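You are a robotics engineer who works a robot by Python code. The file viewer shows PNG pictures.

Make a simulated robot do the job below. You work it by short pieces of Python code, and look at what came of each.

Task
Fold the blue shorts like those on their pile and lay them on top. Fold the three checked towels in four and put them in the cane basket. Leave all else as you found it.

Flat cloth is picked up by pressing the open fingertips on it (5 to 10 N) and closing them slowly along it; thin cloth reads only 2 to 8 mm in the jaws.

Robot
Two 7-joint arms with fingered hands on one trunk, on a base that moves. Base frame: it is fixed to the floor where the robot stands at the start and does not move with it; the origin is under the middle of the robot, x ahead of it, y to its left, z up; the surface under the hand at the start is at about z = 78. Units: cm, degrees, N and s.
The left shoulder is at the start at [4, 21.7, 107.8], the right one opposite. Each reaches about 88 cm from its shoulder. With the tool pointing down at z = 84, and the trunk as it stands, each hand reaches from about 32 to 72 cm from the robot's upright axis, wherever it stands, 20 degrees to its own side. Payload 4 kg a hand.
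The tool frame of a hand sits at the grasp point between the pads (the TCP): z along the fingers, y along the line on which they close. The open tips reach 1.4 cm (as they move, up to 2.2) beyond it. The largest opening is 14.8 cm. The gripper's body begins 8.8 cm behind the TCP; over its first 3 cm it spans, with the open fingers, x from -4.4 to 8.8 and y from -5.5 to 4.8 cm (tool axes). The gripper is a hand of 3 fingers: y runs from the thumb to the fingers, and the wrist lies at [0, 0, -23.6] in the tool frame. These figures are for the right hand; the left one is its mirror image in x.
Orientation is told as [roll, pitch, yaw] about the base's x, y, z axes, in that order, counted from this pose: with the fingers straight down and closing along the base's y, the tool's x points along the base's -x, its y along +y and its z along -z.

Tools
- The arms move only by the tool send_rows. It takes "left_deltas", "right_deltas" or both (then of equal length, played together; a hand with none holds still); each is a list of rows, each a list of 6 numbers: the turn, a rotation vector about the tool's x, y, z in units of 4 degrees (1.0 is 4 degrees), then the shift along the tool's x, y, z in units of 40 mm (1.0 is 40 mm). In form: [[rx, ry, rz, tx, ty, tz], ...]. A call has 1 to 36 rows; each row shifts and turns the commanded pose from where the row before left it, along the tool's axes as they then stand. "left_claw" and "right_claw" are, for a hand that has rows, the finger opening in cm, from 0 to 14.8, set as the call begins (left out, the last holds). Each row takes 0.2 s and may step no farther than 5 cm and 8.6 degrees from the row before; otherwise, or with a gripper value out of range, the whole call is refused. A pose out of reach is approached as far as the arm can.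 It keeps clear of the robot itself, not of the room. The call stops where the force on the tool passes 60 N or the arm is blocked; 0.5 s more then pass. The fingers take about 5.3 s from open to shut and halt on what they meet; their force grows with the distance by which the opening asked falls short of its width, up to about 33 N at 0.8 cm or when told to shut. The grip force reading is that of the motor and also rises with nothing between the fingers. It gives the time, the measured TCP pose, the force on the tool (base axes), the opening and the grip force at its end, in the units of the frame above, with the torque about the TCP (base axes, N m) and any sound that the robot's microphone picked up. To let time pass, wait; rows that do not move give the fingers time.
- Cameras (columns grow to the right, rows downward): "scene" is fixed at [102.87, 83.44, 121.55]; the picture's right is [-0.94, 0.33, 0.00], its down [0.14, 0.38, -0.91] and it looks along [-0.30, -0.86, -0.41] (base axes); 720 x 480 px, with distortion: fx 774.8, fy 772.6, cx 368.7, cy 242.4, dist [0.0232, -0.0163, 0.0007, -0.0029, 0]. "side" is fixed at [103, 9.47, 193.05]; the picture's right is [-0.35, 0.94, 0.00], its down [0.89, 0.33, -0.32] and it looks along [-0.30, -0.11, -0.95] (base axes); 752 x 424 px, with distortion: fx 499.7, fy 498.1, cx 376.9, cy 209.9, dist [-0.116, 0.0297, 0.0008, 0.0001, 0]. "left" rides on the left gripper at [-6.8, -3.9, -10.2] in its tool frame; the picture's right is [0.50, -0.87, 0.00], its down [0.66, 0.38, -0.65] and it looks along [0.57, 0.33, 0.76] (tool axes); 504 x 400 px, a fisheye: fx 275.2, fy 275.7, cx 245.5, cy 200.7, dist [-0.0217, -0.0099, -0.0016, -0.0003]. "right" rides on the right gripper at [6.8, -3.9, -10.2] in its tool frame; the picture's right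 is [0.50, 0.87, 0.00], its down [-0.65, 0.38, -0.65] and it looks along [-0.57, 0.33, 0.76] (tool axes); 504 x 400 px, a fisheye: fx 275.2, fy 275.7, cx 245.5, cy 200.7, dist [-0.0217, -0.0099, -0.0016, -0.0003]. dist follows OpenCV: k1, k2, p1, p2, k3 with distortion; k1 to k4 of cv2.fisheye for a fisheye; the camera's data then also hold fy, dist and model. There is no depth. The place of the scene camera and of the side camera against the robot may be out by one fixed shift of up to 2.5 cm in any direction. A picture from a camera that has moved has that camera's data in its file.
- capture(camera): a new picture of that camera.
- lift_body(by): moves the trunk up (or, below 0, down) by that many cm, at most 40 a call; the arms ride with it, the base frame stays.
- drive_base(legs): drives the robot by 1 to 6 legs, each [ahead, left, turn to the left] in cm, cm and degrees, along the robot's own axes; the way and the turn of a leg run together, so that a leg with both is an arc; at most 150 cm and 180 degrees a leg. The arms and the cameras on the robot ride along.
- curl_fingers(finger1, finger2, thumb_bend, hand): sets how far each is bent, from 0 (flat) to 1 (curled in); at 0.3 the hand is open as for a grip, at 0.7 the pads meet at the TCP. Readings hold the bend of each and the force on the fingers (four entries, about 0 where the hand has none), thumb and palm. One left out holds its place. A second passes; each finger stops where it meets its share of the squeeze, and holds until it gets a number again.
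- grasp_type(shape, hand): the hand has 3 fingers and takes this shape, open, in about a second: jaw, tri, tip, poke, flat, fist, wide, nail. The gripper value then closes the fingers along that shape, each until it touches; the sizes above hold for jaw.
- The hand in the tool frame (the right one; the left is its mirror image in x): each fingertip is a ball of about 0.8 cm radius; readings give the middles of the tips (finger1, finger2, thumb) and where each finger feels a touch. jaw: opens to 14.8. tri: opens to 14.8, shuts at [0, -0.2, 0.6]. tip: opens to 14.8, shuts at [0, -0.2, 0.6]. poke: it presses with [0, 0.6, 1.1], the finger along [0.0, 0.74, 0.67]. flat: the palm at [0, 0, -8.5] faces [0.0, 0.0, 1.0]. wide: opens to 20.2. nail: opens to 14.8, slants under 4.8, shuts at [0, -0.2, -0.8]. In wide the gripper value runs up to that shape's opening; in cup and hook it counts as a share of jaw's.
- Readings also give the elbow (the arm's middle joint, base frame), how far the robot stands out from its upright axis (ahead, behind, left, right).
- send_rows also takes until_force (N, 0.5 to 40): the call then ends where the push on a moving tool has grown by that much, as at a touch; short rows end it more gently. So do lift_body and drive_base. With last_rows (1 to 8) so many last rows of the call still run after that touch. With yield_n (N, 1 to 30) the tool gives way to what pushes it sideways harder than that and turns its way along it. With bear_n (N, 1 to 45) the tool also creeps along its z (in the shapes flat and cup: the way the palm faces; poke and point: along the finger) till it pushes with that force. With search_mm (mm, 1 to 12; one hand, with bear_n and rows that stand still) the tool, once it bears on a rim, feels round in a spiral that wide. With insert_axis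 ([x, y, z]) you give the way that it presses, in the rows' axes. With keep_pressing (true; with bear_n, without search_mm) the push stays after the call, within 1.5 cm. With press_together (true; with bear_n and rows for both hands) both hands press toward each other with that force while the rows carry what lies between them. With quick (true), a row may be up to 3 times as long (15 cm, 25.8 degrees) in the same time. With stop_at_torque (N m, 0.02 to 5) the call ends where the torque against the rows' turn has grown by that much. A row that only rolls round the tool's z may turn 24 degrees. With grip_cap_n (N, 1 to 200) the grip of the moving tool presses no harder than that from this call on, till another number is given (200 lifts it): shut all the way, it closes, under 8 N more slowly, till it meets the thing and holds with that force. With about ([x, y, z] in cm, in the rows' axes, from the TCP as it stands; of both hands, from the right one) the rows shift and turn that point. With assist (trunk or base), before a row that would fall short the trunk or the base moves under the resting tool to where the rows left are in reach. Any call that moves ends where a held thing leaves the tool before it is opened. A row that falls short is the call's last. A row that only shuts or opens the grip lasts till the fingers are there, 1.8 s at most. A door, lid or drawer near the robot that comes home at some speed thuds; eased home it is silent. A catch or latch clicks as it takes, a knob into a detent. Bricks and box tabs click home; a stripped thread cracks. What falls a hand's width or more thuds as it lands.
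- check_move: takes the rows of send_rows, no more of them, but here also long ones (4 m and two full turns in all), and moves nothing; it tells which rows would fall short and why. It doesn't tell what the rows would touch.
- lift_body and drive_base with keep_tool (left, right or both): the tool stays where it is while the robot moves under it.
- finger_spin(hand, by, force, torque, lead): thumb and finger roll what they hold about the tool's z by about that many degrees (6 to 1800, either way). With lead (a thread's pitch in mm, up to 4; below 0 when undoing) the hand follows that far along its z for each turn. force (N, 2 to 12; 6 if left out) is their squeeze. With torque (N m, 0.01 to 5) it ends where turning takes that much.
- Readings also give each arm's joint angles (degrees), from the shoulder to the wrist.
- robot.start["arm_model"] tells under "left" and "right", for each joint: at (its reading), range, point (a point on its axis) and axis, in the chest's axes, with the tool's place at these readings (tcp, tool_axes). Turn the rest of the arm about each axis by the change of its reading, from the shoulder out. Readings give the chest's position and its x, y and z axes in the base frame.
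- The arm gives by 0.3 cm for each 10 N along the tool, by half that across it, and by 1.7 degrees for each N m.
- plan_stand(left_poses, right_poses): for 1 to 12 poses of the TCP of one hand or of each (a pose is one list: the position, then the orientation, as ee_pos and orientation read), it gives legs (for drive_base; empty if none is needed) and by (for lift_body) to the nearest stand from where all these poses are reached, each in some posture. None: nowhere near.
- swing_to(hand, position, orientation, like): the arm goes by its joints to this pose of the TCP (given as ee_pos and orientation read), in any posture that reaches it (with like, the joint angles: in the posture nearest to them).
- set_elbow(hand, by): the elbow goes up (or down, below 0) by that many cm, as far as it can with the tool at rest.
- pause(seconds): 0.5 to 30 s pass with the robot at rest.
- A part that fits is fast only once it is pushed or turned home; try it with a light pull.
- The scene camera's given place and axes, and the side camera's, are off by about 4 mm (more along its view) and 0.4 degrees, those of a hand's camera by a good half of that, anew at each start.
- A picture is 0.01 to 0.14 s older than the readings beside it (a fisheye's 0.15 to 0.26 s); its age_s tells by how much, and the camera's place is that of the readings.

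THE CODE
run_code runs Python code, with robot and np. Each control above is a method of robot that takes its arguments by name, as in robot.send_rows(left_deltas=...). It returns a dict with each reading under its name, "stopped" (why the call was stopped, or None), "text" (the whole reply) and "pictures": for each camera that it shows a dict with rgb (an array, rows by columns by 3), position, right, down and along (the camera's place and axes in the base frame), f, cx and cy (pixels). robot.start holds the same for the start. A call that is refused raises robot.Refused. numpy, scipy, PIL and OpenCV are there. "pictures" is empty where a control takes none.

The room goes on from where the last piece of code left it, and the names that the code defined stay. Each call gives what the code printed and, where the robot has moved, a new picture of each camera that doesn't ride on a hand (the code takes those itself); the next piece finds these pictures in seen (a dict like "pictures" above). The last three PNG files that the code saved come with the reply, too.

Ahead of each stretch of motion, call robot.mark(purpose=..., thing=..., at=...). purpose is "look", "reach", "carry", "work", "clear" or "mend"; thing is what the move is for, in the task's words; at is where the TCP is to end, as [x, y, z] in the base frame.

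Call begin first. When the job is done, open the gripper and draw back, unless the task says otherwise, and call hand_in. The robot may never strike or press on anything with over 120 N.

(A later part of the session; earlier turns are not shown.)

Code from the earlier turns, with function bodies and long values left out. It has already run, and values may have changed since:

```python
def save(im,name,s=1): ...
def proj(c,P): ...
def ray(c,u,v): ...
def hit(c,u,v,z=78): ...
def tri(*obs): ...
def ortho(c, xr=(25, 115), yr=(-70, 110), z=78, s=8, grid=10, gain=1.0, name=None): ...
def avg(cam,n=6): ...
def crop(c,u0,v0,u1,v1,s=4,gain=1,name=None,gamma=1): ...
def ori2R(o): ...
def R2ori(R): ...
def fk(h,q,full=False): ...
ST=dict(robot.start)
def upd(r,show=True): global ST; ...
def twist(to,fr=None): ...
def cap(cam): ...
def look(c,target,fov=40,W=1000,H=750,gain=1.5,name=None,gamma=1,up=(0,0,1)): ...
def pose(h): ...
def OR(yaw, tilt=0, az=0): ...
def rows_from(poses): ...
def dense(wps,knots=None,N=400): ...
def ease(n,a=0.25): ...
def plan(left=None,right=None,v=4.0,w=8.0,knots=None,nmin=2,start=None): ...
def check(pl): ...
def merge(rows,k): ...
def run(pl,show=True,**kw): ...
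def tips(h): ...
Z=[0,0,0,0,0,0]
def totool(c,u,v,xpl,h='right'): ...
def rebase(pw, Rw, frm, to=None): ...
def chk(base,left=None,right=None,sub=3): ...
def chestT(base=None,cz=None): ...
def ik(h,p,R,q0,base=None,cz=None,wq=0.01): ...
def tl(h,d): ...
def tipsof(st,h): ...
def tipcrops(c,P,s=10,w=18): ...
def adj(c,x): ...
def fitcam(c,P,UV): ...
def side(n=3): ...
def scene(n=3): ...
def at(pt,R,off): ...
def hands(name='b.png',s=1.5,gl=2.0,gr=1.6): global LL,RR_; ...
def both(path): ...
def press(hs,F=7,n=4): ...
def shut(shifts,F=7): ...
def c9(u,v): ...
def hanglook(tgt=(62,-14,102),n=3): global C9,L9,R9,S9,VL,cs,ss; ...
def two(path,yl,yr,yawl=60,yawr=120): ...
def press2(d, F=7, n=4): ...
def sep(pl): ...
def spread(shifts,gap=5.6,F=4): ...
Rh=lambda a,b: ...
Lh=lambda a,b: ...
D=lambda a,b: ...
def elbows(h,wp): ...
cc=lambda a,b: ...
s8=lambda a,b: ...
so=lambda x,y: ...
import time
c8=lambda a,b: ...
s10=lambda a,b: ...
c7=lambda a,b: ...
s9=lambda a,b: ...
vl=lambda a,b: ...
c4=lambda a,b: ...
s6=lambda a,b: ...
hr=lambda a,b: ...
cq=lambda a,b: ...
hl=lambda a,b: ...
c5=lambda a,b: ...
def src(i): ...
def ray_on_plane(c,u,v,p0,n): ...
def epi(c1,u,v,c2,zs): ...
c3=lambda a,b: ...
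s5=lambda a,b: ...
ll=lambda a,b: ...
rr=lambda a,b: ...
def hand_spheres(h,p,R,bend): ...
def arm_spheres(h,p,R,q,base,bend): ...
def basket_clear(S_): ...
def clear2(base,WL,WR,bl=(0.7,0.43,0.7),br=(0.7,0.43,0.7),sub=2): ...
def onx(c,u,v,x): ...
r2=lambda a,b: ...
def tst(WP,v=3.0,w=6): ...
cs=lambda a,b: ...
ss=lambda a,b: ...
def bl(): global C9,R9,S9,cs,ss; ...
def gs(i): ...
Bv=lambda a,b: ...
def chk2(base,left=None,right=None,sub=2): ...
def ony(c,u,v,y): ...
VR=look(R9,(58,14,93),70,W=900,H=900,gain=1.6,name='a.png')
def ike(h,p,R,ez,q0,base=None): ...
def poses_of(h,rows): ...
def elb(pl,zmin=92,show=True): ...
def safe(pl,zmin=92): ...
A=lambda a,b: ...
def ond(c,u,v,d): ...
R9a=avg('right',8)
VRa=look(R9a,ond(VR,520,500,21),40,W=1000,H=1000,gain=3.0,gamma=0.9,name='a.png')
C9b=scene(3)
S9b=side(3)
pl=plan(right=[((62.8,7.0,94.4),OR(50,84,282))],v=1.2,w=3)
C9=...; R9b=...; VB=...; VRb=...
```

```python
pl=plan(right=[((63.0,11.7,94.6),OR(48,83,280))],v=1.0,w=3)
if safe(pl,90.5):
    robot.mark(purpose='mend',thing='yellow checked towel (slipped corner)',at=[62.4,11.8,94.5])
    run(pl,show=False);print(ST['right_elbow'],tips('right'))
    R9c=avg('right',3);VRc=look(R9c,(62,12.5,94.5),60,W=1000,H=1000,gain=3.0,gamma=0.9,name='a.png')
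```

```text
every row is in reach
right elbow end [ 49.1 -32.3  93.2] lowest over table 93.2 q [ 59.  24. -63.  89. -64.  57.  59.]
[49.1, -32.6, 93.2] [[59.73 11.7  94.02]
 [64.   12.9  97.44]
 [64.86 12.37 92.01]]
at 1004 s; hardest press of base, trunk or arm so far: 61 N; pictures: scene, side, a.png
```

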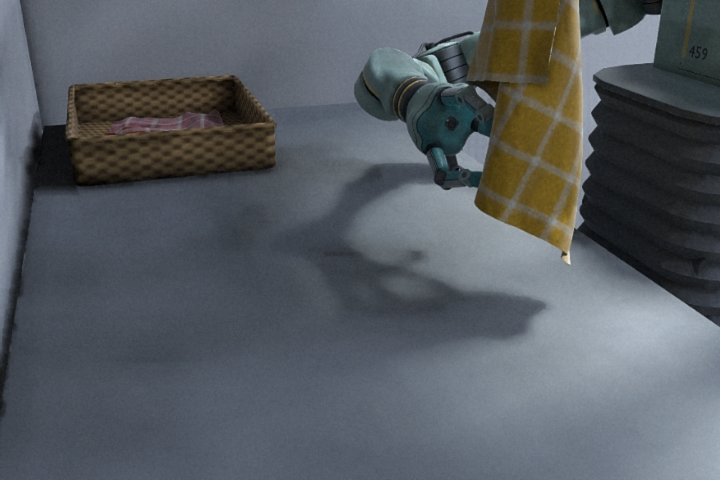

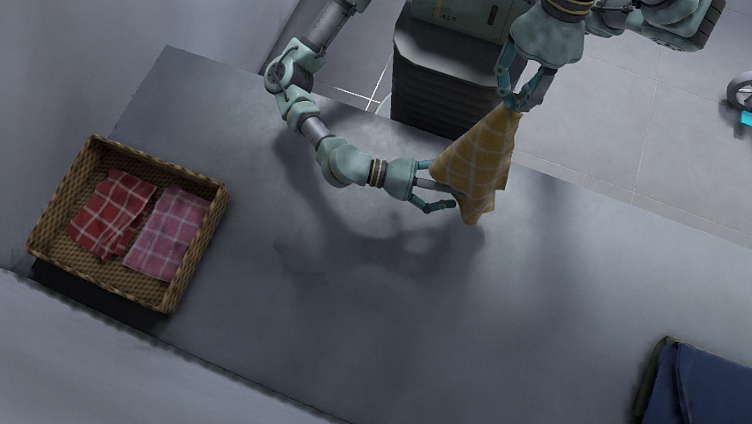

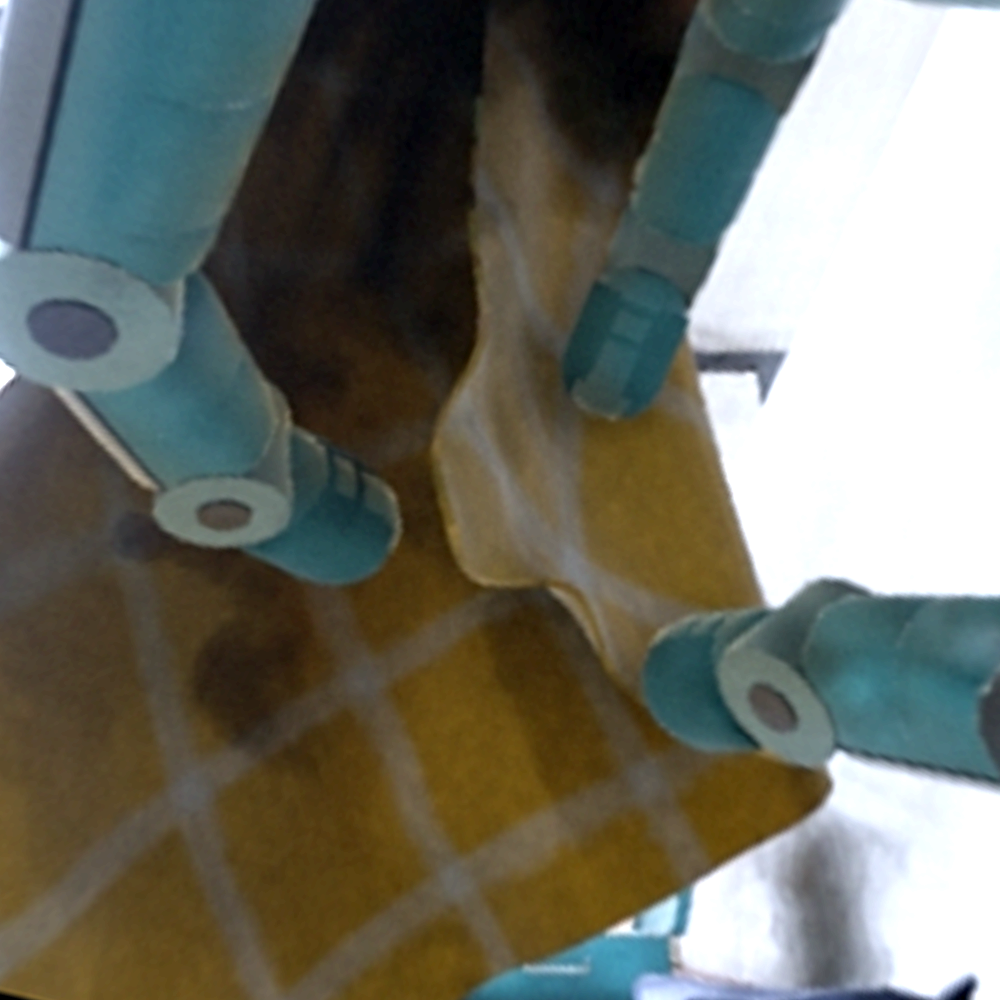

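```python
r=upd(robot.send_rows(right_deltas=[tl('right',(-0.12,0.03,0))]*5+[Z]*6,right_claw=0))
print(ST['right_fingertips'])
R9c=avg('right',3);VRc=look(R9c,(62,12.5,94.5),60,W=1000,H=1000,gain=3.0,gamma=0.9,name='a.png')
```

```text
t 1006.3 stopped: None base [14.86, 2.3, -0.3] chest z 109.38
  left [62.01, 15.05, 131.5] [16.3, 8.7, -126.3] F [1.5, 0.9, -1.9] gap 0.0 grip 33.3 ff [0.1, 0.0, 0.0, 0.0, 0.0, 0.0] q [140.4, 21.3, -86.5, 67.2, -124.3, 147.1, 136.5]
  right [62.42, 11.91, 94.56] [81.4, -37.6, 15.2] F [1.0, 3.2, 2.5] gap 0.0 grip 33.3 ff [0.0, 0.1, 0.0, 0.1, 0.1, 0.0] q [59.1, 25.2, -63.0, 92.5, -64.3, 54.3, 61.7]
[[0.86, 0.6, 0.7], [-0.47, 0.18, 0.63], [-0.03, -0.6, 0.68]]
at 1007 s; hardest press of base, trunk or arm so far: 61 N; pictures: scene, side, a.png
```

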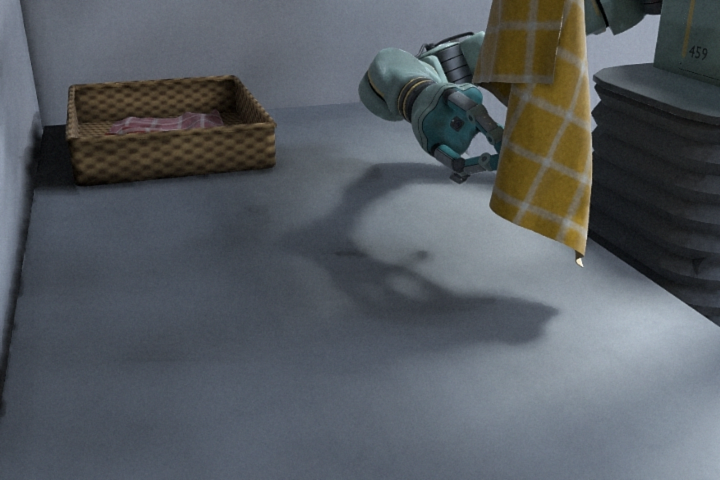

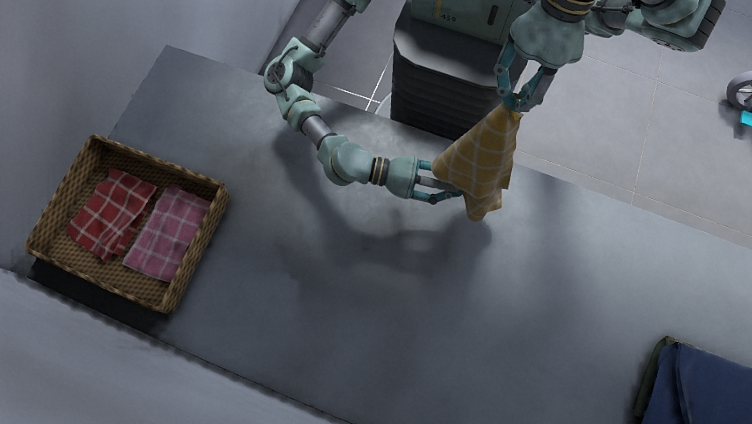

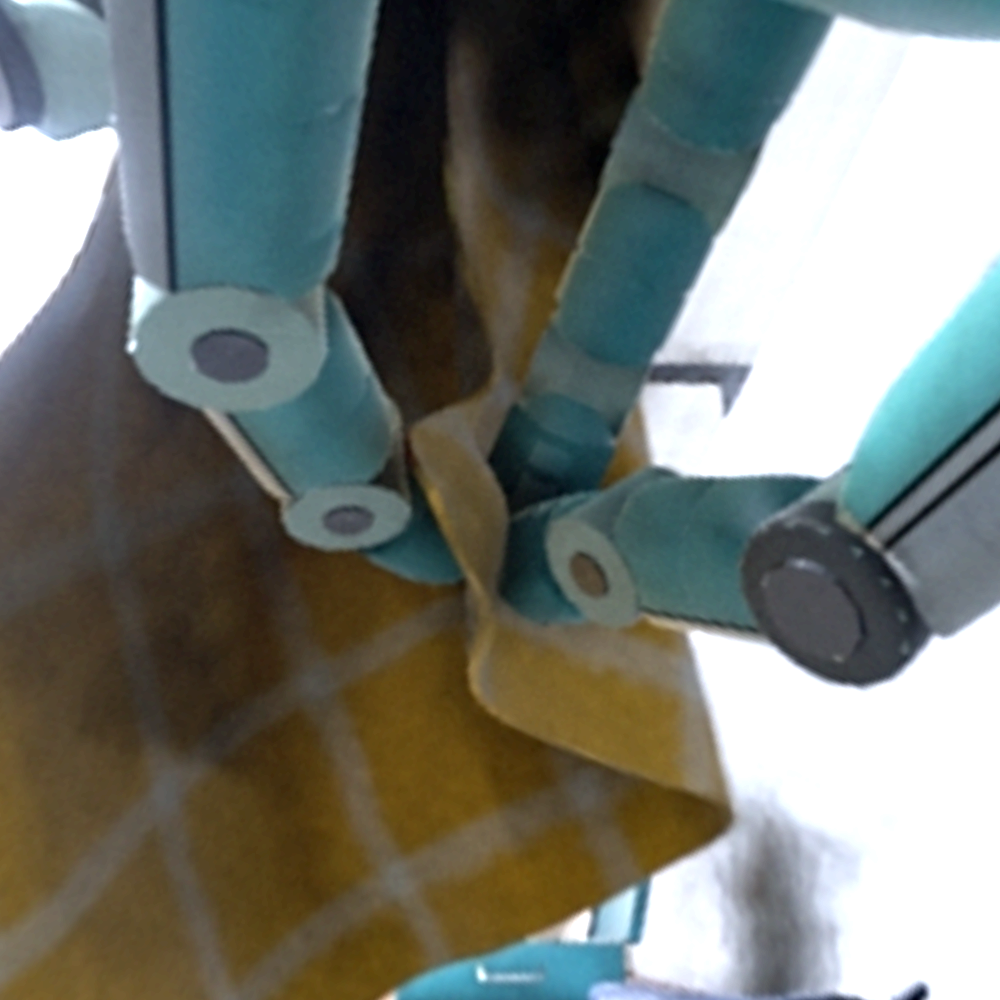

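```python
WL=[((60,13.5,130.5),OR(165,14,168)),((56,10.5,126),OR(85,11,150))]
WR=[((65,7.5,95.5),OR(56,70,283)),((74,1,99.5),OR(82,45,275))]
pl=plan(left=WL,right=WR,v=2.0,w=6,knots=[0,1,2]);print(sep(pl).round(1))
clear2(tuple(ST['robot x, y, heading']),[pose('left')]+WL,[pose('right')]+WR,bl=(.7,.7,.7),br=(.7,.7,.7),sub=1)
if safe(pl,91) and sep(pl).max()<37.3:
    robot.mark(purpose='work',thing='yellow checked towel (spread for the first fold)',at=[85.5,3,112])
    run(pl);print(ST['right_elbow'])
    time.sleep(1)
    C9=scene(2);S9=side(2);hands(gl=1.6,gr=1.6)
    VB=look(C9,(64,6,97),34,W=800,H=900,gain=1.6);VA=look(S9,(64,6,105),30,W=800,H=900,gain=1.6,up=(1,0,0))
    save(np.hstack([VB['rgb'],VA['rgb']]),'c.png')
```

```text
[37.1 37.1 37.1 37.1 37.  37.  36.9 36.9 36.8 36.7 36.5 36.4 36.3 36.2 36.  35.9 35.8 35.6 35.4 35.2 34.9 34.6 34.4 34.1 33.9 33.7 33.5 33.4 33.4 33.4 33.4
 33.4 33.4]
[ 62.   15.  131.5] [62.4 11.9 94.6] sep 37.1 arms 30.0 basket L 68.6 R 20.2 err 0.00 0.00 elbowR y -32.5
[ 60.   13.5 130.5] [65.   7.5 95.5] sep 35.9 arms 28.3 basket L 67.4 R 20.0 err 0.00 0.00 elbowR y -34.1
[ 56.   10.5 126. ] [74.   1.  99.5] sep 33.4 arms 24.1 basket L 63.5 R 27.1 err 0.00 0.00 elbowR y -31.9
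every row is in reach
left elbow end [ 41.6  35.1 136.1] lowest over table 136.1 q [ 140.   23.  -89.   82. -100.  132.   14.]
right elbow end [ 53.3 -31.8 110.9] lowest over table 93.1 q [ 91.  24. -79.  67. -83.  87.  23.]
t 1016.2 stopped: None base [14.86, 2.3, -0.3] chest z 109.38
  left [56.0, 10.43, 126.03] [-9.8, 4.9, 84.4] F [1.4, 0.9, -0.6] gap 0.0 grip 33.7 ff [0.0, 0.0, 0.0, 0.1, 0.0, 0.1] q [141.1, 23.2, -90.1, 82.8, -98.3, 131.4, 14.6]
  right [74.0, 0.95, 99.58] [12.3, -43.6, 77.0] F [-0.3, 2.1, 1.6] gap 0.0 grip 33.1 ff [0.0, 0.1, 0.0, 0.1, 0.0, 0.0] q [91.7, 25.1, -78.7, 69.9, -83.2, 86.2, 25.4]
[53.2, -32.5, 111.1]
at 1018 s; hardest press of base, trunk or arm so far: 61 N; pictures: scene, side, b.png, c.png
```

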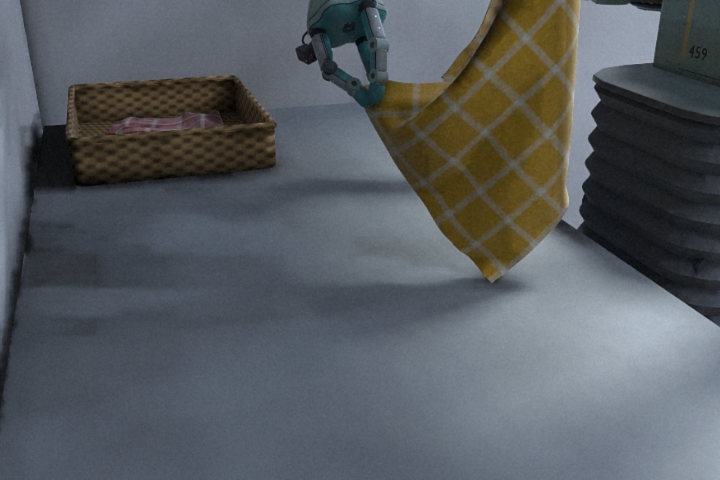

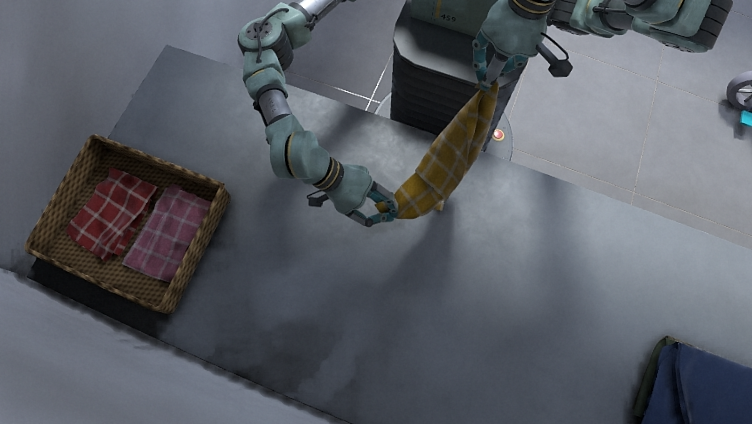

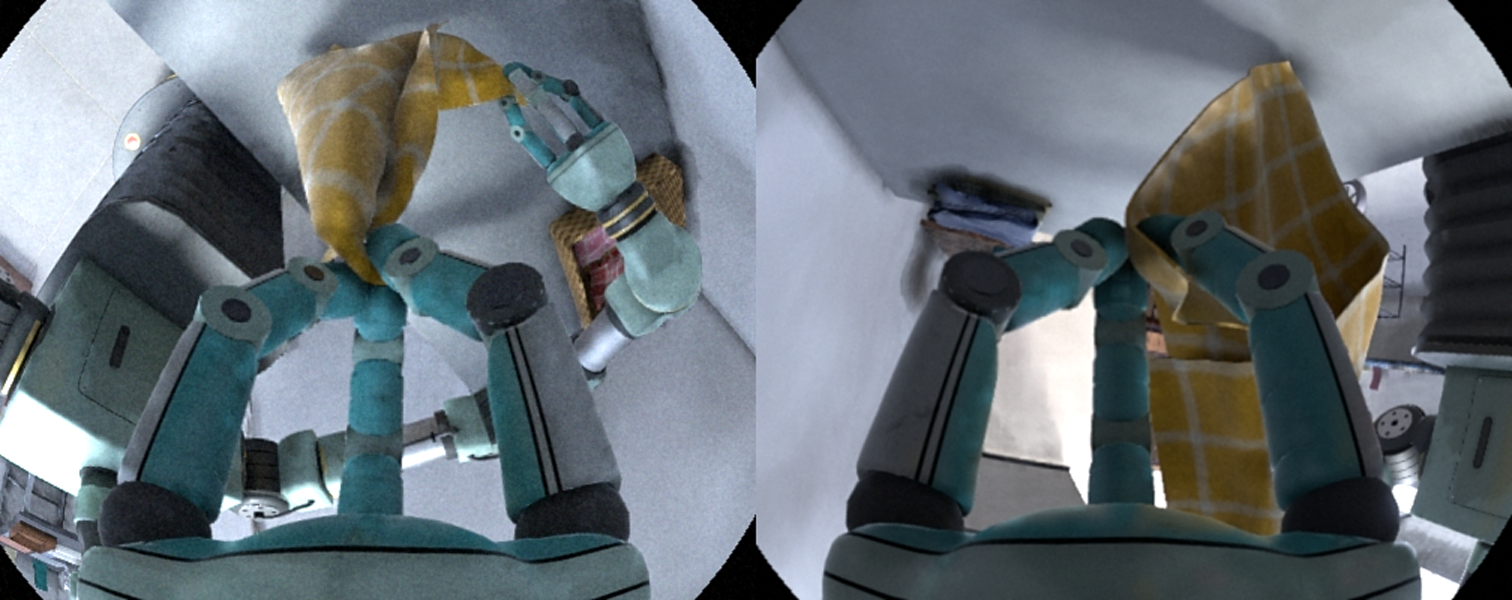

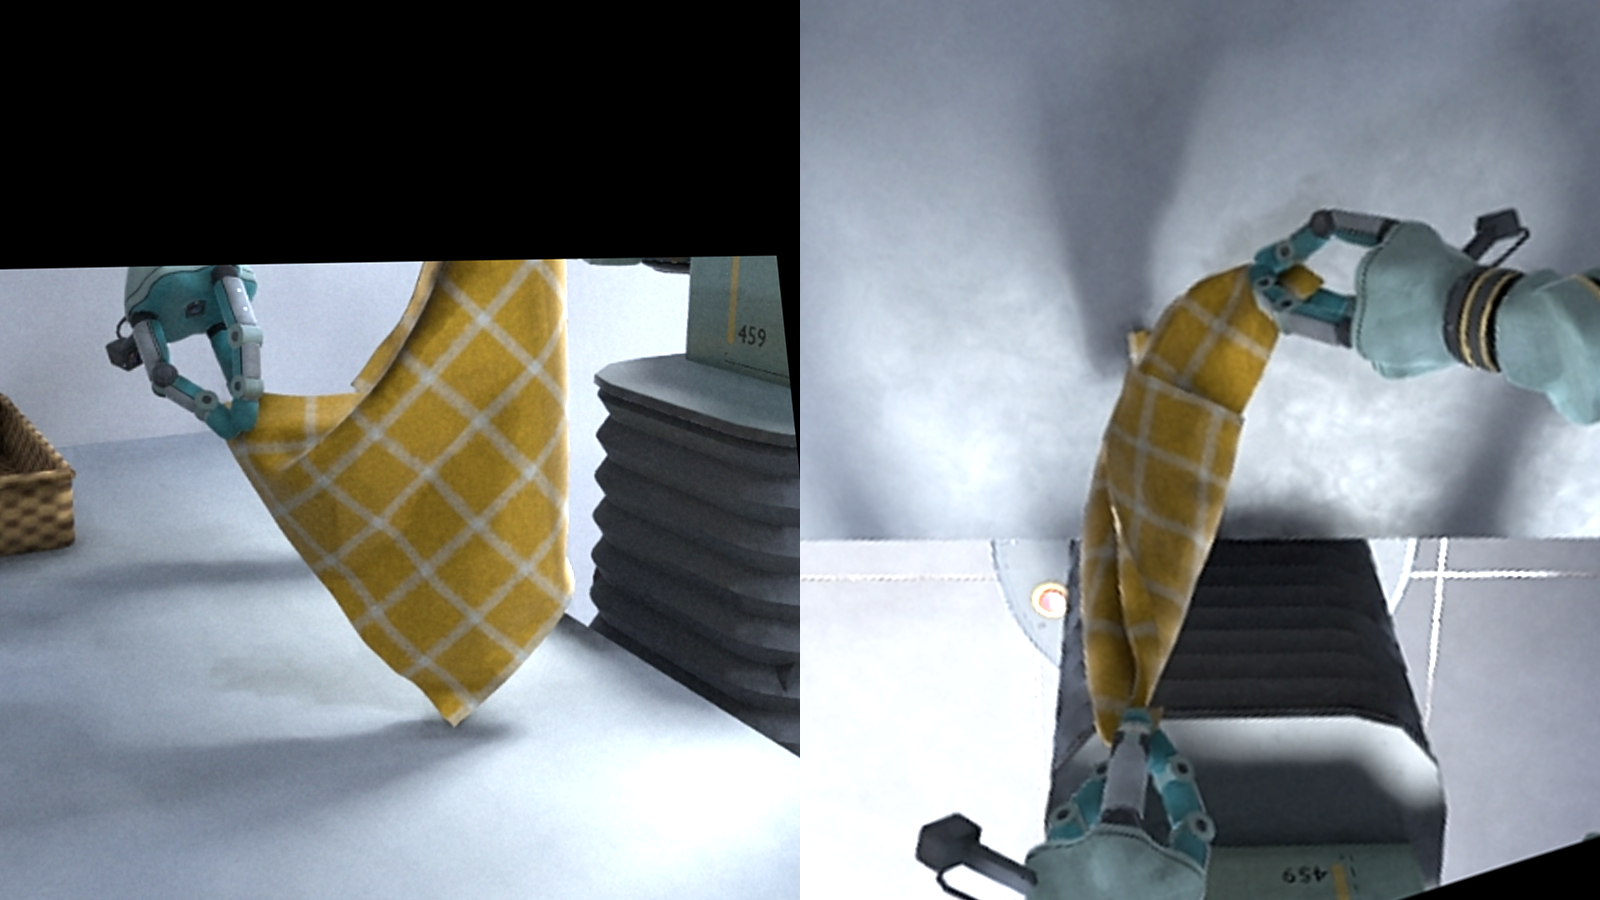

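```python
L9=avg('left',4);S9=side(6)
print(ST['left_fingertips'],ST['left_bend'],ST['left_finger forces'])
a=look(L9,pose('left')[0]+[0,0,-2],55,W=900,H=900,gain=1.8,up=tuple(-np.array(L9['down'])))
b=look(S9,pose('left')[0]+[1,0,-4],14,W=900,H=900,gain=2.0,up=(1,0,0))
save(np.hstack([a['rgb'],b['rgb']]),'c.png')
```

```text
[[0.44, 0.78, 0.3], [0.71, -0.07, 0.45], [0.01, -0.87, 0.77]] [0.74, 0.72, 0.7] [0.0, 0.0, 0.0, 0.1, 0.0, 0.1]
at 1021 s; hardest press of base, trunk or arm so far: 61 N; pictures: c.png
```

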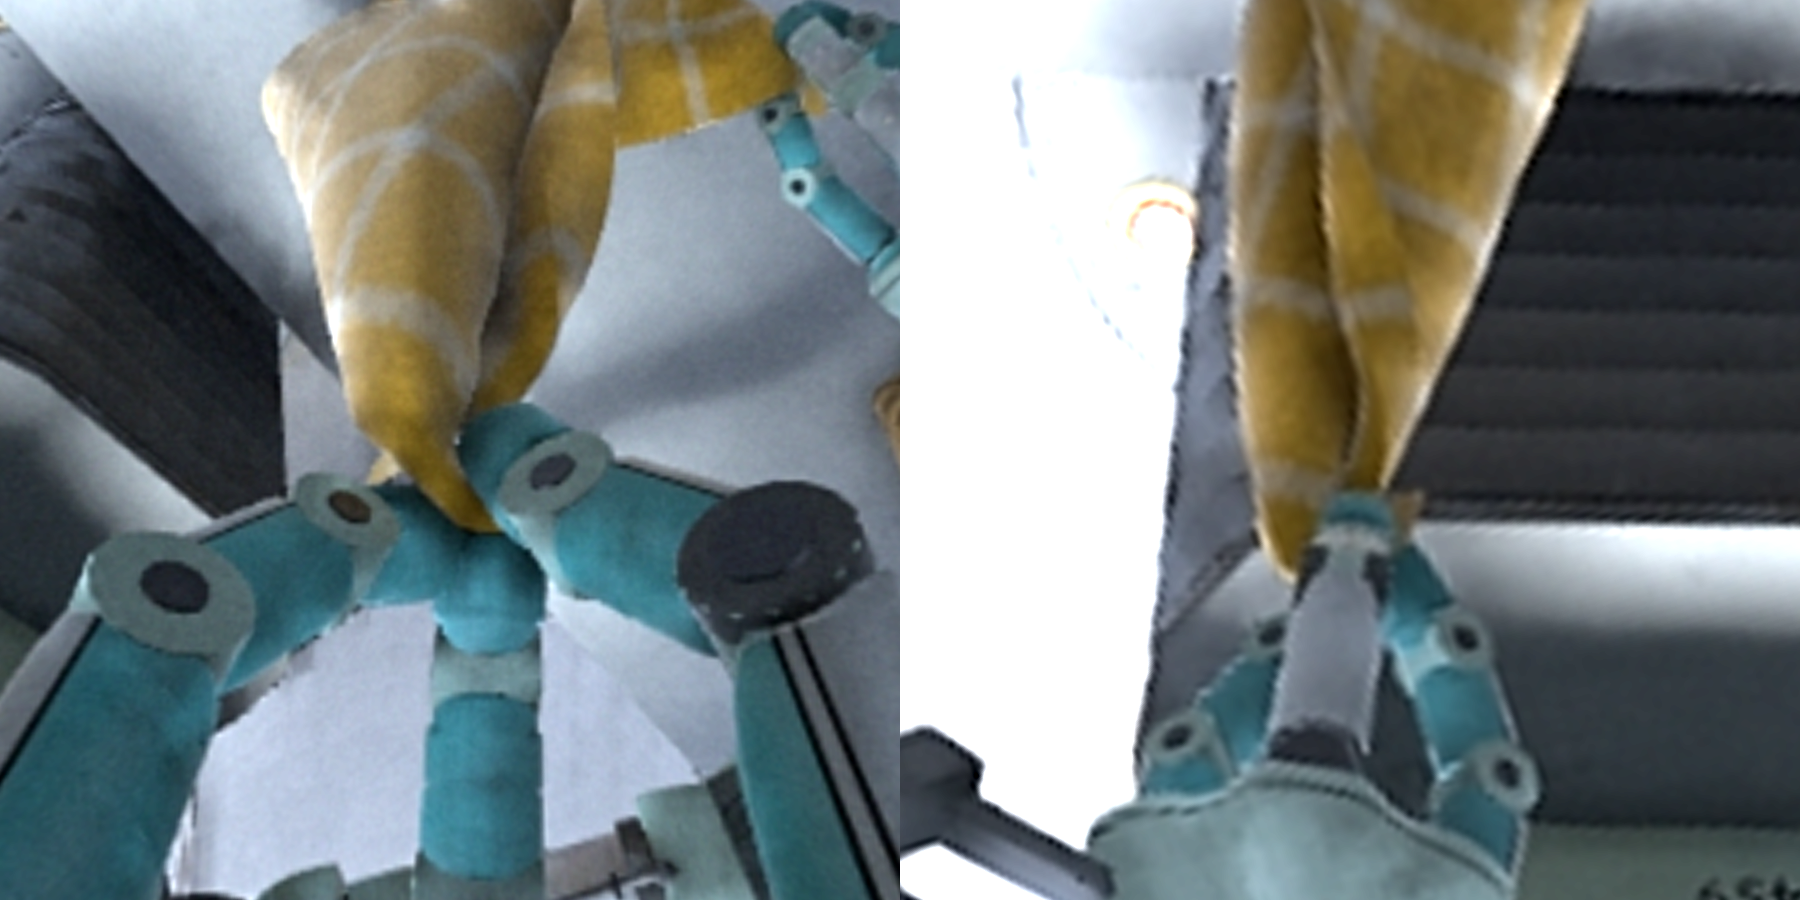

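```python
WL=[((55,9,127),OR(48,11,140)),((54,7,127),OR(10,11,120))]
WR=[((76,6,98.8),OR(100,40,272)),((77,12,98.5),OR(120,36,265))]
pl=plan(left=WL,right=WR,v=1.6,w=6,knots=[0,1,2]);print(sep(pl).round(1))
if safe(pl,91) and sep(pl).max()<37.8:
    run(pl);print(ST['right_elbow'],ST['left_fingertips'],ST['right_fingertips'])
    time.sleep(1)
    C9=scene(2);S9=side(2);hands(gl=1.6,gr=1.6)
    VB=look(C9,(64,9,97),36,W=800,H=900,gain=1.6);VA=look(S9,(64,9,105),30,W=800,H=900,gain=1.6,up=(1,0,0))
    save(np.hstack([VB['rgb'],VA['rgb']]),'c.png')
```

```text
[33.5 33.6 33.9 34.2 34.6 34.8 35.1 35.3 35.5 35.7 35.9 36.2 36.5 36.7 36.9 37. ]
every row is in reach
left elbow end [ 41.5  33.3 136.9] lowest over table 136.4 q [141.  20. -89.  79. -92. 130. -57.]
right elbow end [ 55.3 -20.3 113.4] lowest over table 111.0 q [ 96.   6. -84.  54. -91.  83.  -8.]
t 1028.4 stopped: None base [14.86, 2.3, -0.3] chest z 109.38
  left [53.98, 7.07, 126.99] [-10.4, -3.7, 10.4] F [1.4, 1.0, -1.9] gap 0.0 grip 33.1 ff [0.0, 0.0, 0.1, 0.1, 0.1, 0.0] q [141.4, 20.2, -88.8, 80.1, -91.6, 129.3, -56.0]
  right [76.92, 11.94, 98.48] [-22.3, -28.9, 125.5] F [-1.1, 0.8, 2.4] gap 0.0 grip 33.0 ff [0.0, 0.1, 0.0, 0.0, 0.0, 0.0] q [96.0, 6.8, -83.9, 57.1, -91.5, 82.1, -5.1]
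[55.4, -21.1, 113.6] [[0.62, 0.55, 0.2], [0.94, -0.3, 0.4], [0.0, -0.82, 0.84]] [[0.83, 0.7, 0.7], [-0.45, 0.1, 0.69], [0.01, -0.67, 0.66]]
at 1030 s; hardest press of base, trunk or arm so far: 61 N; pictures: scene, side, b.png, c.png
```

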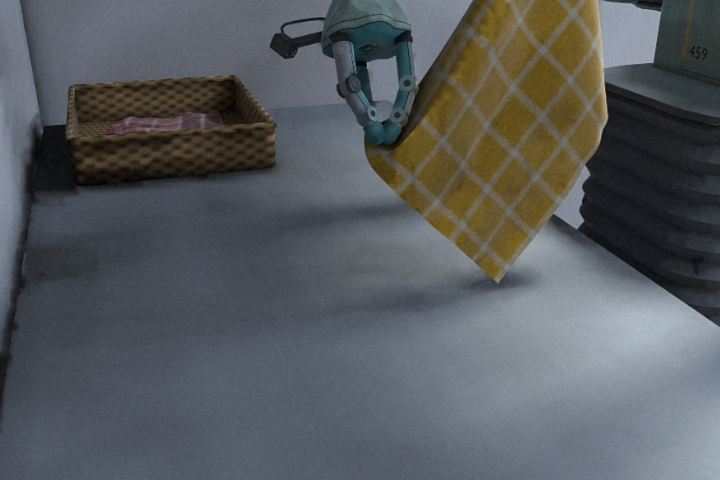

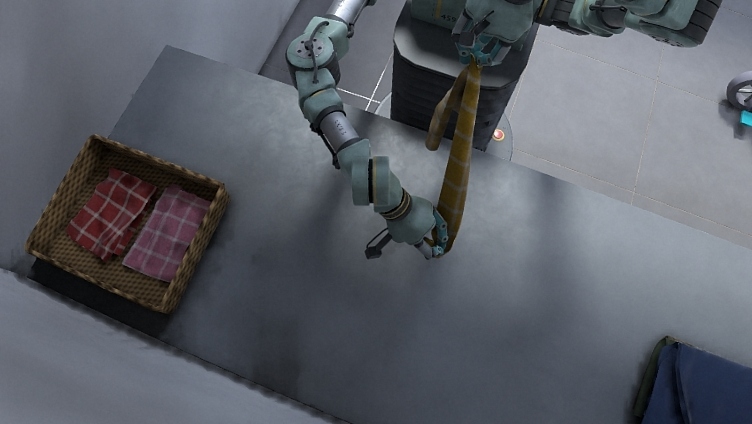

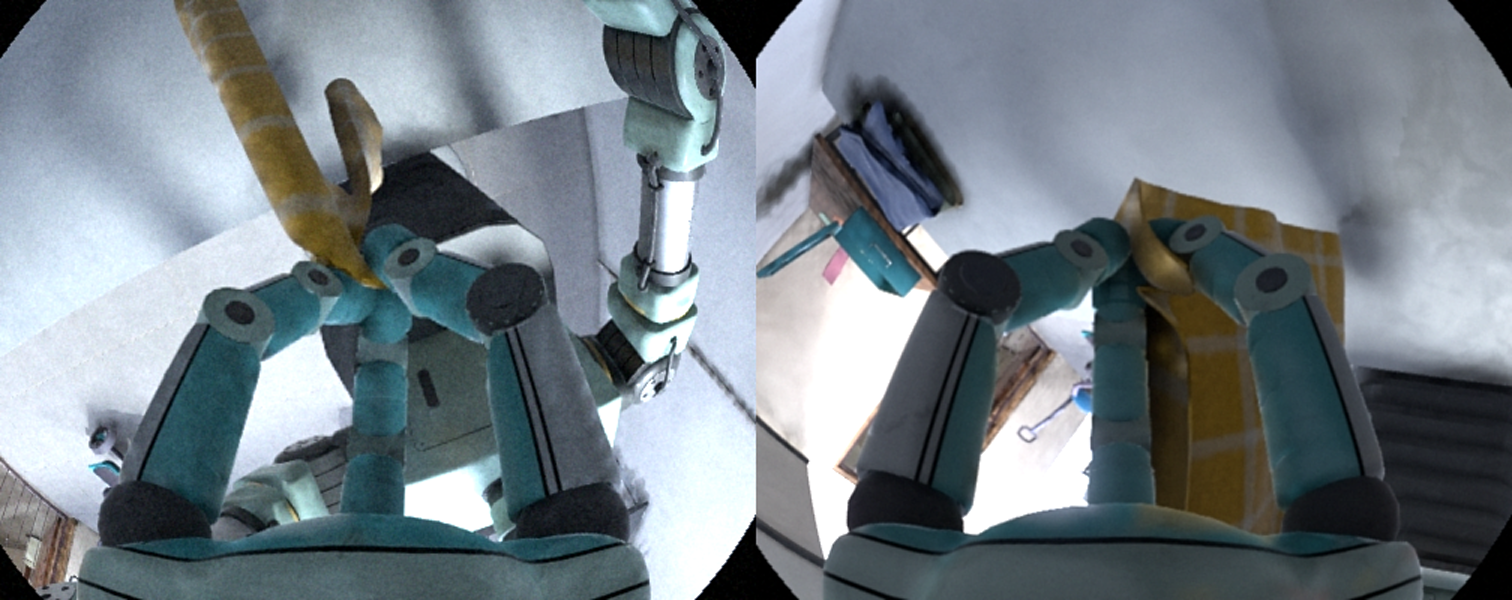

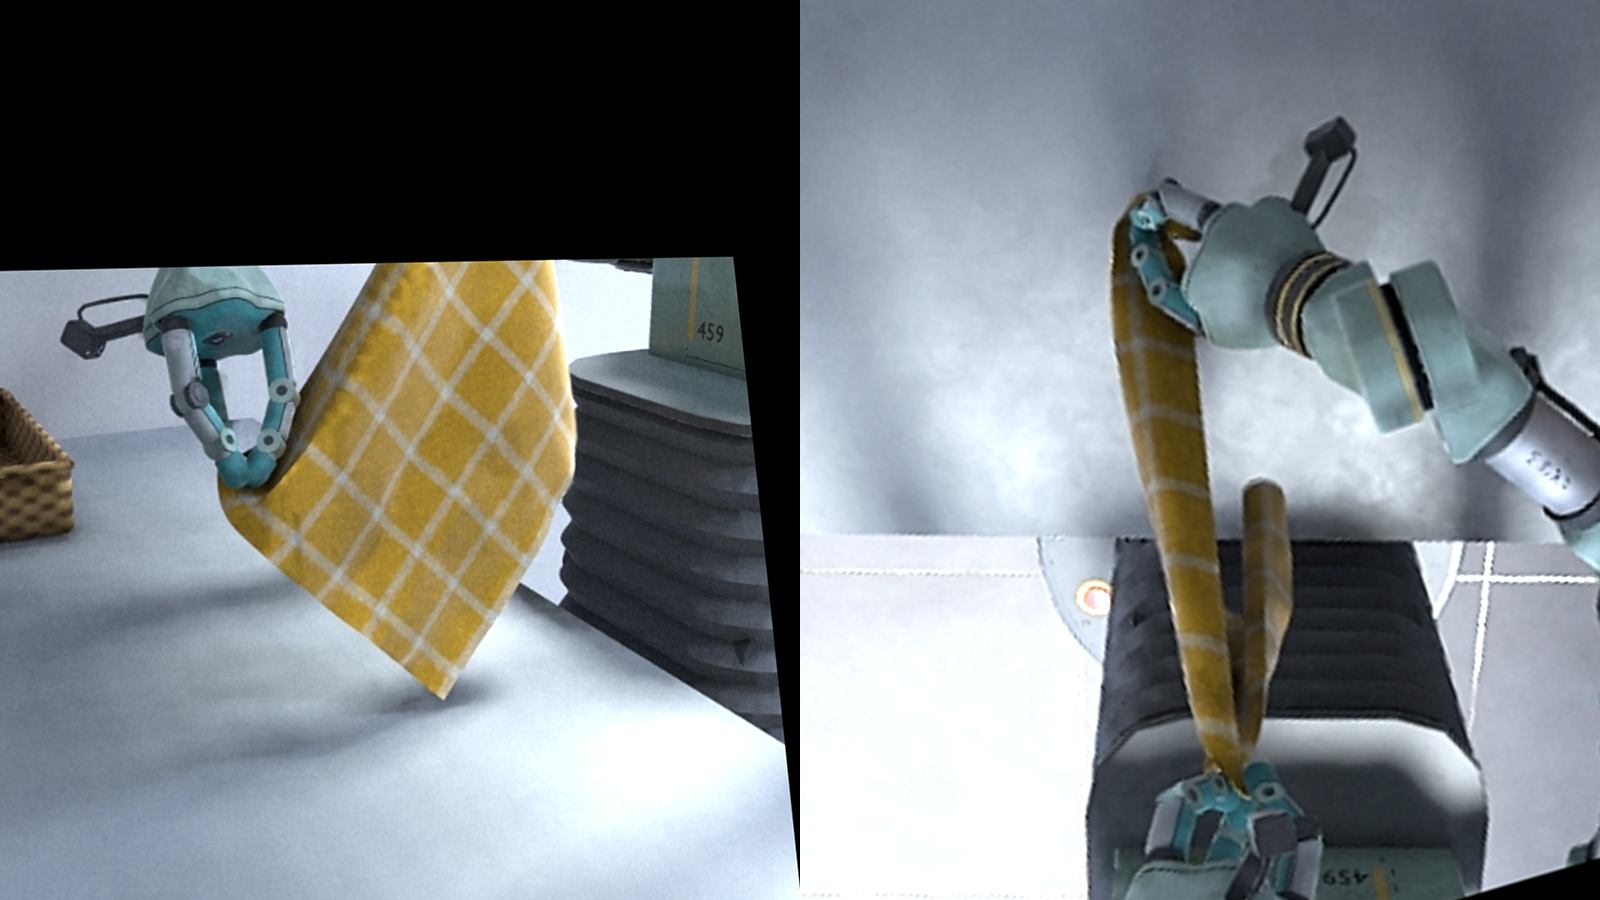

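```python
WL=[((50.5,5,120.5),OR(8,11,105)),((48.3,3,111),OR(6,10,95))]
WR=[((83.5,8,106.5),OR(122,35,225)),((86.3,3,111),OR(124,35,200))]
pl=plan(left=WL,right=WR,v=2.0,w=5,knots=[0,1,2]);print(sep(pl).round(1))
clear2(tuple(ST['robot x, y, heading']),[pose('left')]+WL,[pose('right')]+WR,bl=(.7,.7,.7),br=(.7,.7,.7),sub=1)
if safe(pl,91) and sep(pl).max()<38.2:
    run(pl);print(ST['right_elbow'],ST['left_fingertips'],ST['right_fingertips'])
    time.sleep(1)
    C9=scene(2);S9=side(2);hands(gl=1.6,gr=1.6)
    VB=look(C9,(67,3,95),40,W=1000,H=900,gain=1.6);VA=look(S9,(67,3,100),34,W=700,H=900,gain=1.6,up=(1,0,0))
    save(np.hstack([VB['rgb'],VA['rgb']]),'c.png')
```

```text
[36.8 36.5 36.2 35.9 35.8 35.8 35.9 36.  36.2 36.5 36.9 37.3 37.7 37.9 38. ]
[ 54.    7.1 127. ] [76.9 11.9 98.5] sep 36.9 arms 16.7 basket L 62.1 R 31.5 err 0.00 0.00 elbowR y -20.4
[ 50.5   5.  120.5] [ 83.5   8.  106.5] sep 36.0 arms 9.5 basket L 58.1 R 37.0 err 0.00 0.00 elbowR y -20.2
[ 48.3   3.  111. ] [ 86.3   3.  111. ] sep 38.0 arms 7.0 basket L 52.8 R 41.2 err 0.00 0.00 elbowR y -18.9
every row is in reach
left elbow end [ 48.5  34.4 128.6] lowest over table 128.6 q [122.  22. -79. 112. -89. 107. -22.]
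right elbow end [ 52.6 -18.9 123.7] lowest over table 113.8 q [ 113.    3.  -97.   48. -108.   83.  -11.]
t 1036.3 stopped: None base [14.86, 2.3, -0.3] chest z 109.25
  left [48.32, 2.95, 111.01] [-9.9, 0.2, 6.1] F [2.7, 0.6, -0.1] gap 0.0 grip 33.3 ff [0.0, 0.1, 0.0, 0.1, 0.0, 0.0] q [121.7, 21.2, -77.2, 112.7, -90.3, 108.7, -20.8]
  right [86.27, 3.01, 110.99] [-34.3, 8.0, 121.6] F [-1.0, 0.8, 0.4] gap 0.0 grip 32.8 ff [0.0, 0.0, 0.0, 0.1, 0.0, 0.1] q [114.5, 4.6, -97.2, 51.6, -107.8, 82.5, -9.1]
[52.5, -19.7, 124.2] [[0.62, 0.55, 0.2], [0.95, -0.2, 0.45], [0.0, -0.82, 0.84]] [[0.69, 0.85, 0.84], [-0.45, 0.1, 0.69], [0.01, -0.67, 0.66]]
at 1038 s; hardest press of base, trunk or arm so far: 61 N; pictures: scene, side, b.png, c.png
```

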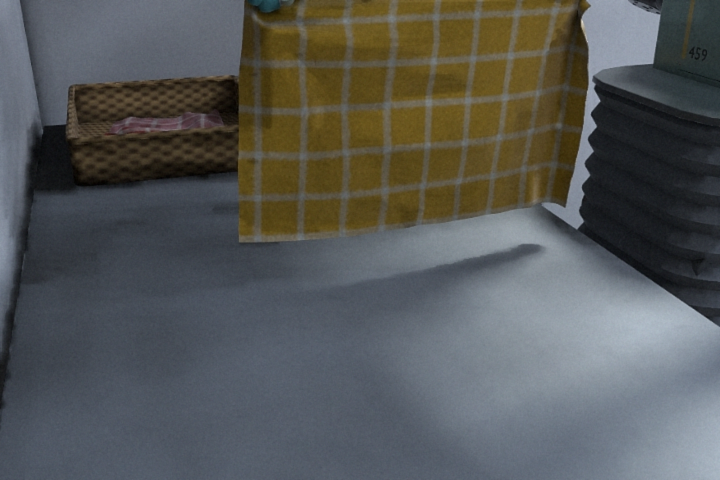

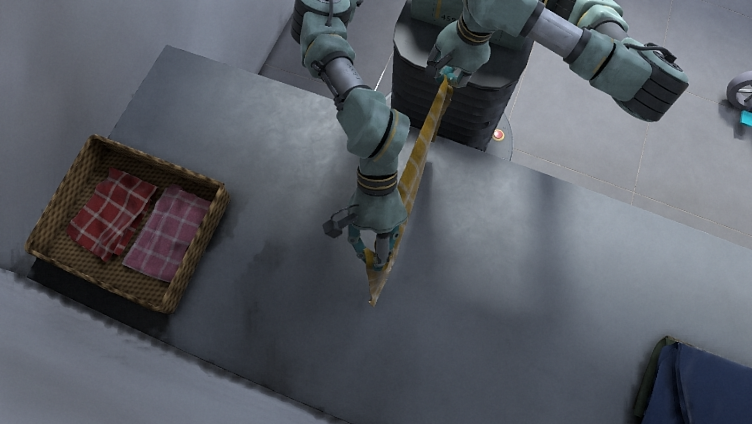

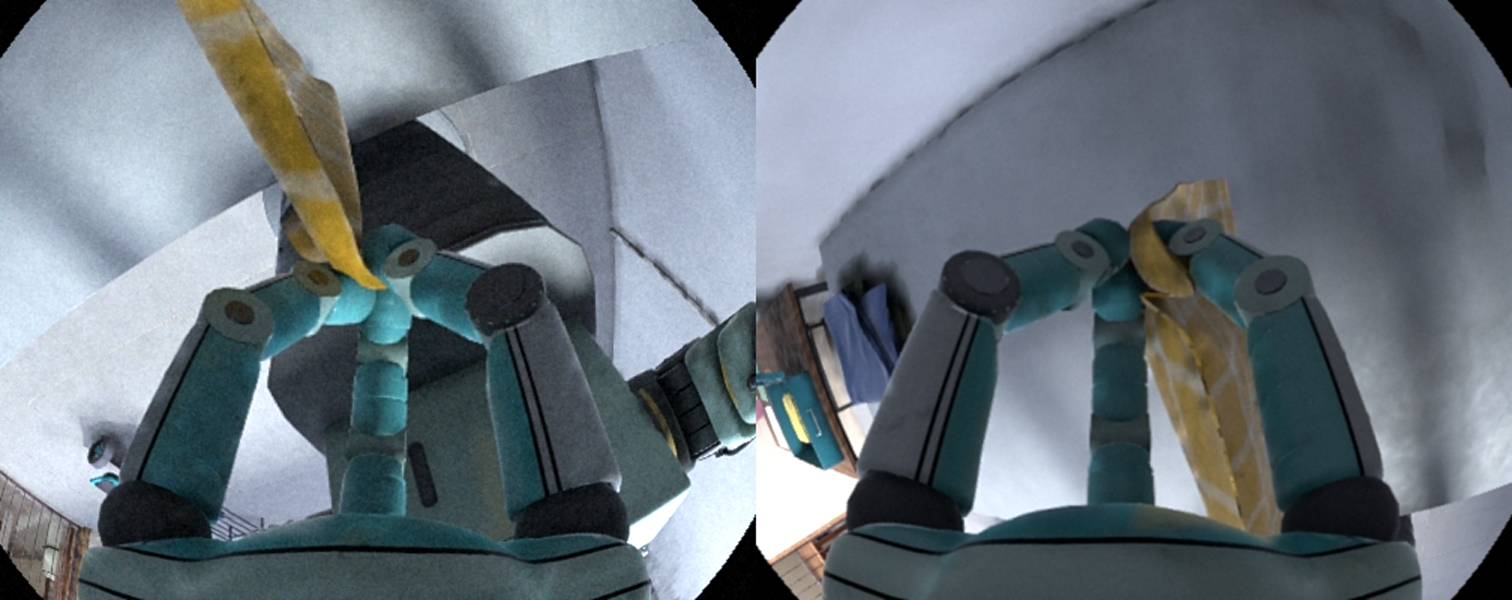

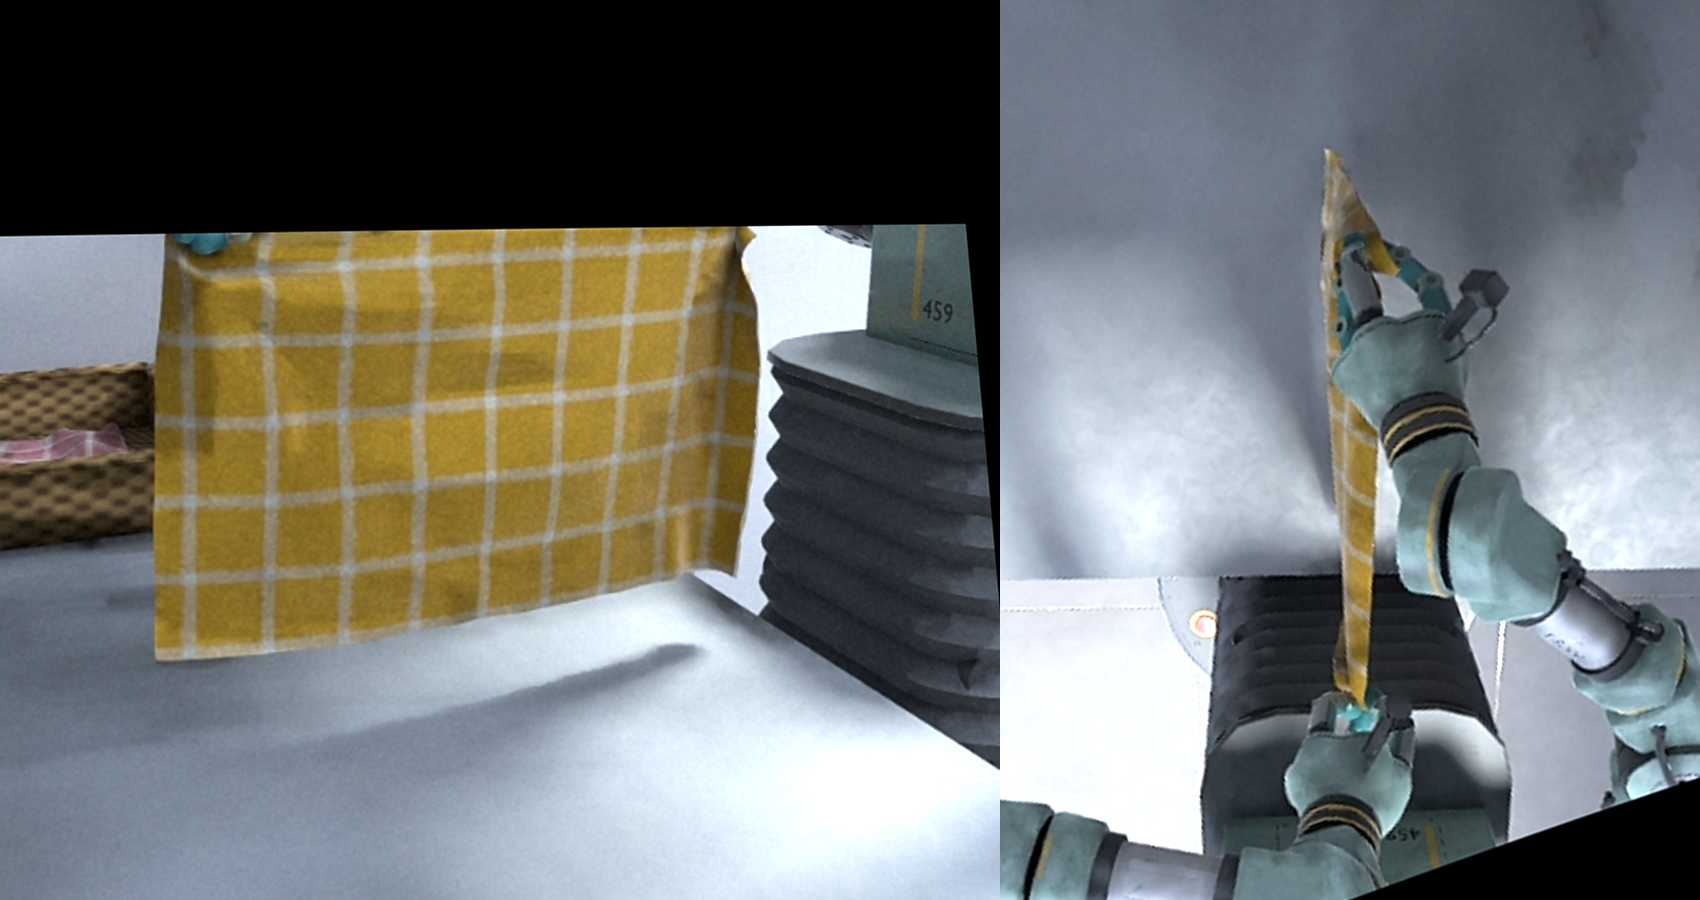

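```python
print('far low',tri((VB,157,660),(VA,328,150)))
print('near low',[ony(VB,735,577,y).round(1) for y in (1,3,5,7)], 'mid',[ony(VB,485,615,y).round(1) for y in (1,3)])
print('near low from left cam',[hit(*ll(333,88),z).round(1) for z in (83,84,85)])
base=tuple(ST['robot x, y, heading'])
y0=-9
prof=[(0,109),(0,105.5),(9.3,100.7),(19,91.3),(13,87.5),(6.5,81.5)]
WL=[((48.3,y0+dy,z),OR(4,t,az)) for (dy,z),t,az in zip(prof,[10,8,4,4,10,16],[95,95,95,270,270,270])]
WR=[((86.3,y0+dy,z),OR(122,t,az)) for (dy,z),t,az in zip(prof,[32,30,33,35,36,38],[200,200,205,215,222,228])]
chk2(None,left=WL,right=WR);clear2(base,WL,WR,bl=(.7,.7,.7),br=(.7,.7,.7),sub=1)
```

```text
far low (array([90.64,  3.99, 84.63]), [0.04404681558519333, 0.044046815585231484])
near low [array([46.3,  1. , 81.9]), array([47.7,  3. , 82.8]), array([49.1,  5. , 83.8]), array([50.5,  7. , 84.7])] mid [array([67.3,  1. , 82.4]), array([68.1,  3. , 83.3])]
near low from left cam [array([50.4,  1. , 83. ]), array([50.6,  1. , 84. ]), array([50.7,  1. , 85. ])]
None every row is in reach
[ 48.3  -9.  109. ] [ 86.3  -9.  109. ] sep 38.0 arms 5.8 basket L 43.8 R 33.3 err 0.00 0.00 elbowR y -28.2
[ 48.3  -9.  105.5] [ 86.3  -9.  105.5] sep 38.0 arms 6.3 basket L 42.1 R 30.9 err 0.00 0.00 elbowR y -28.4
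[ 48.3   0.3 100.7] [ 86.3   0.3 100.7] sep 38.0 arms 8.8 basket L 45.3 R 34.1 err 0.00 0.00 elbowR y -24.0
[48.3 10.  91.3] [86.3 10.  91.3] sep 38.0 arms 10.6 basket L 47.7 R 31.4 err 0.00 0.00 elbowR y -17.4
[48.3  4.  87.5] [86.3  4.  87.5] sep 38.0 arms 11.0 basket L 40.3 R 26.4 err 0.00 0.00 elbowR y -23.9
[48.3 -2.5 81.5] [86.3 -2.5 81.5] sep 38.0 arms 8.0 basket L 32.7 R 19.5 err 0.00 0.00 elbowR y -29.0
at 1038 s; hardest press of base, trunk or arm so far: 61 N; pictures: scene, side
```

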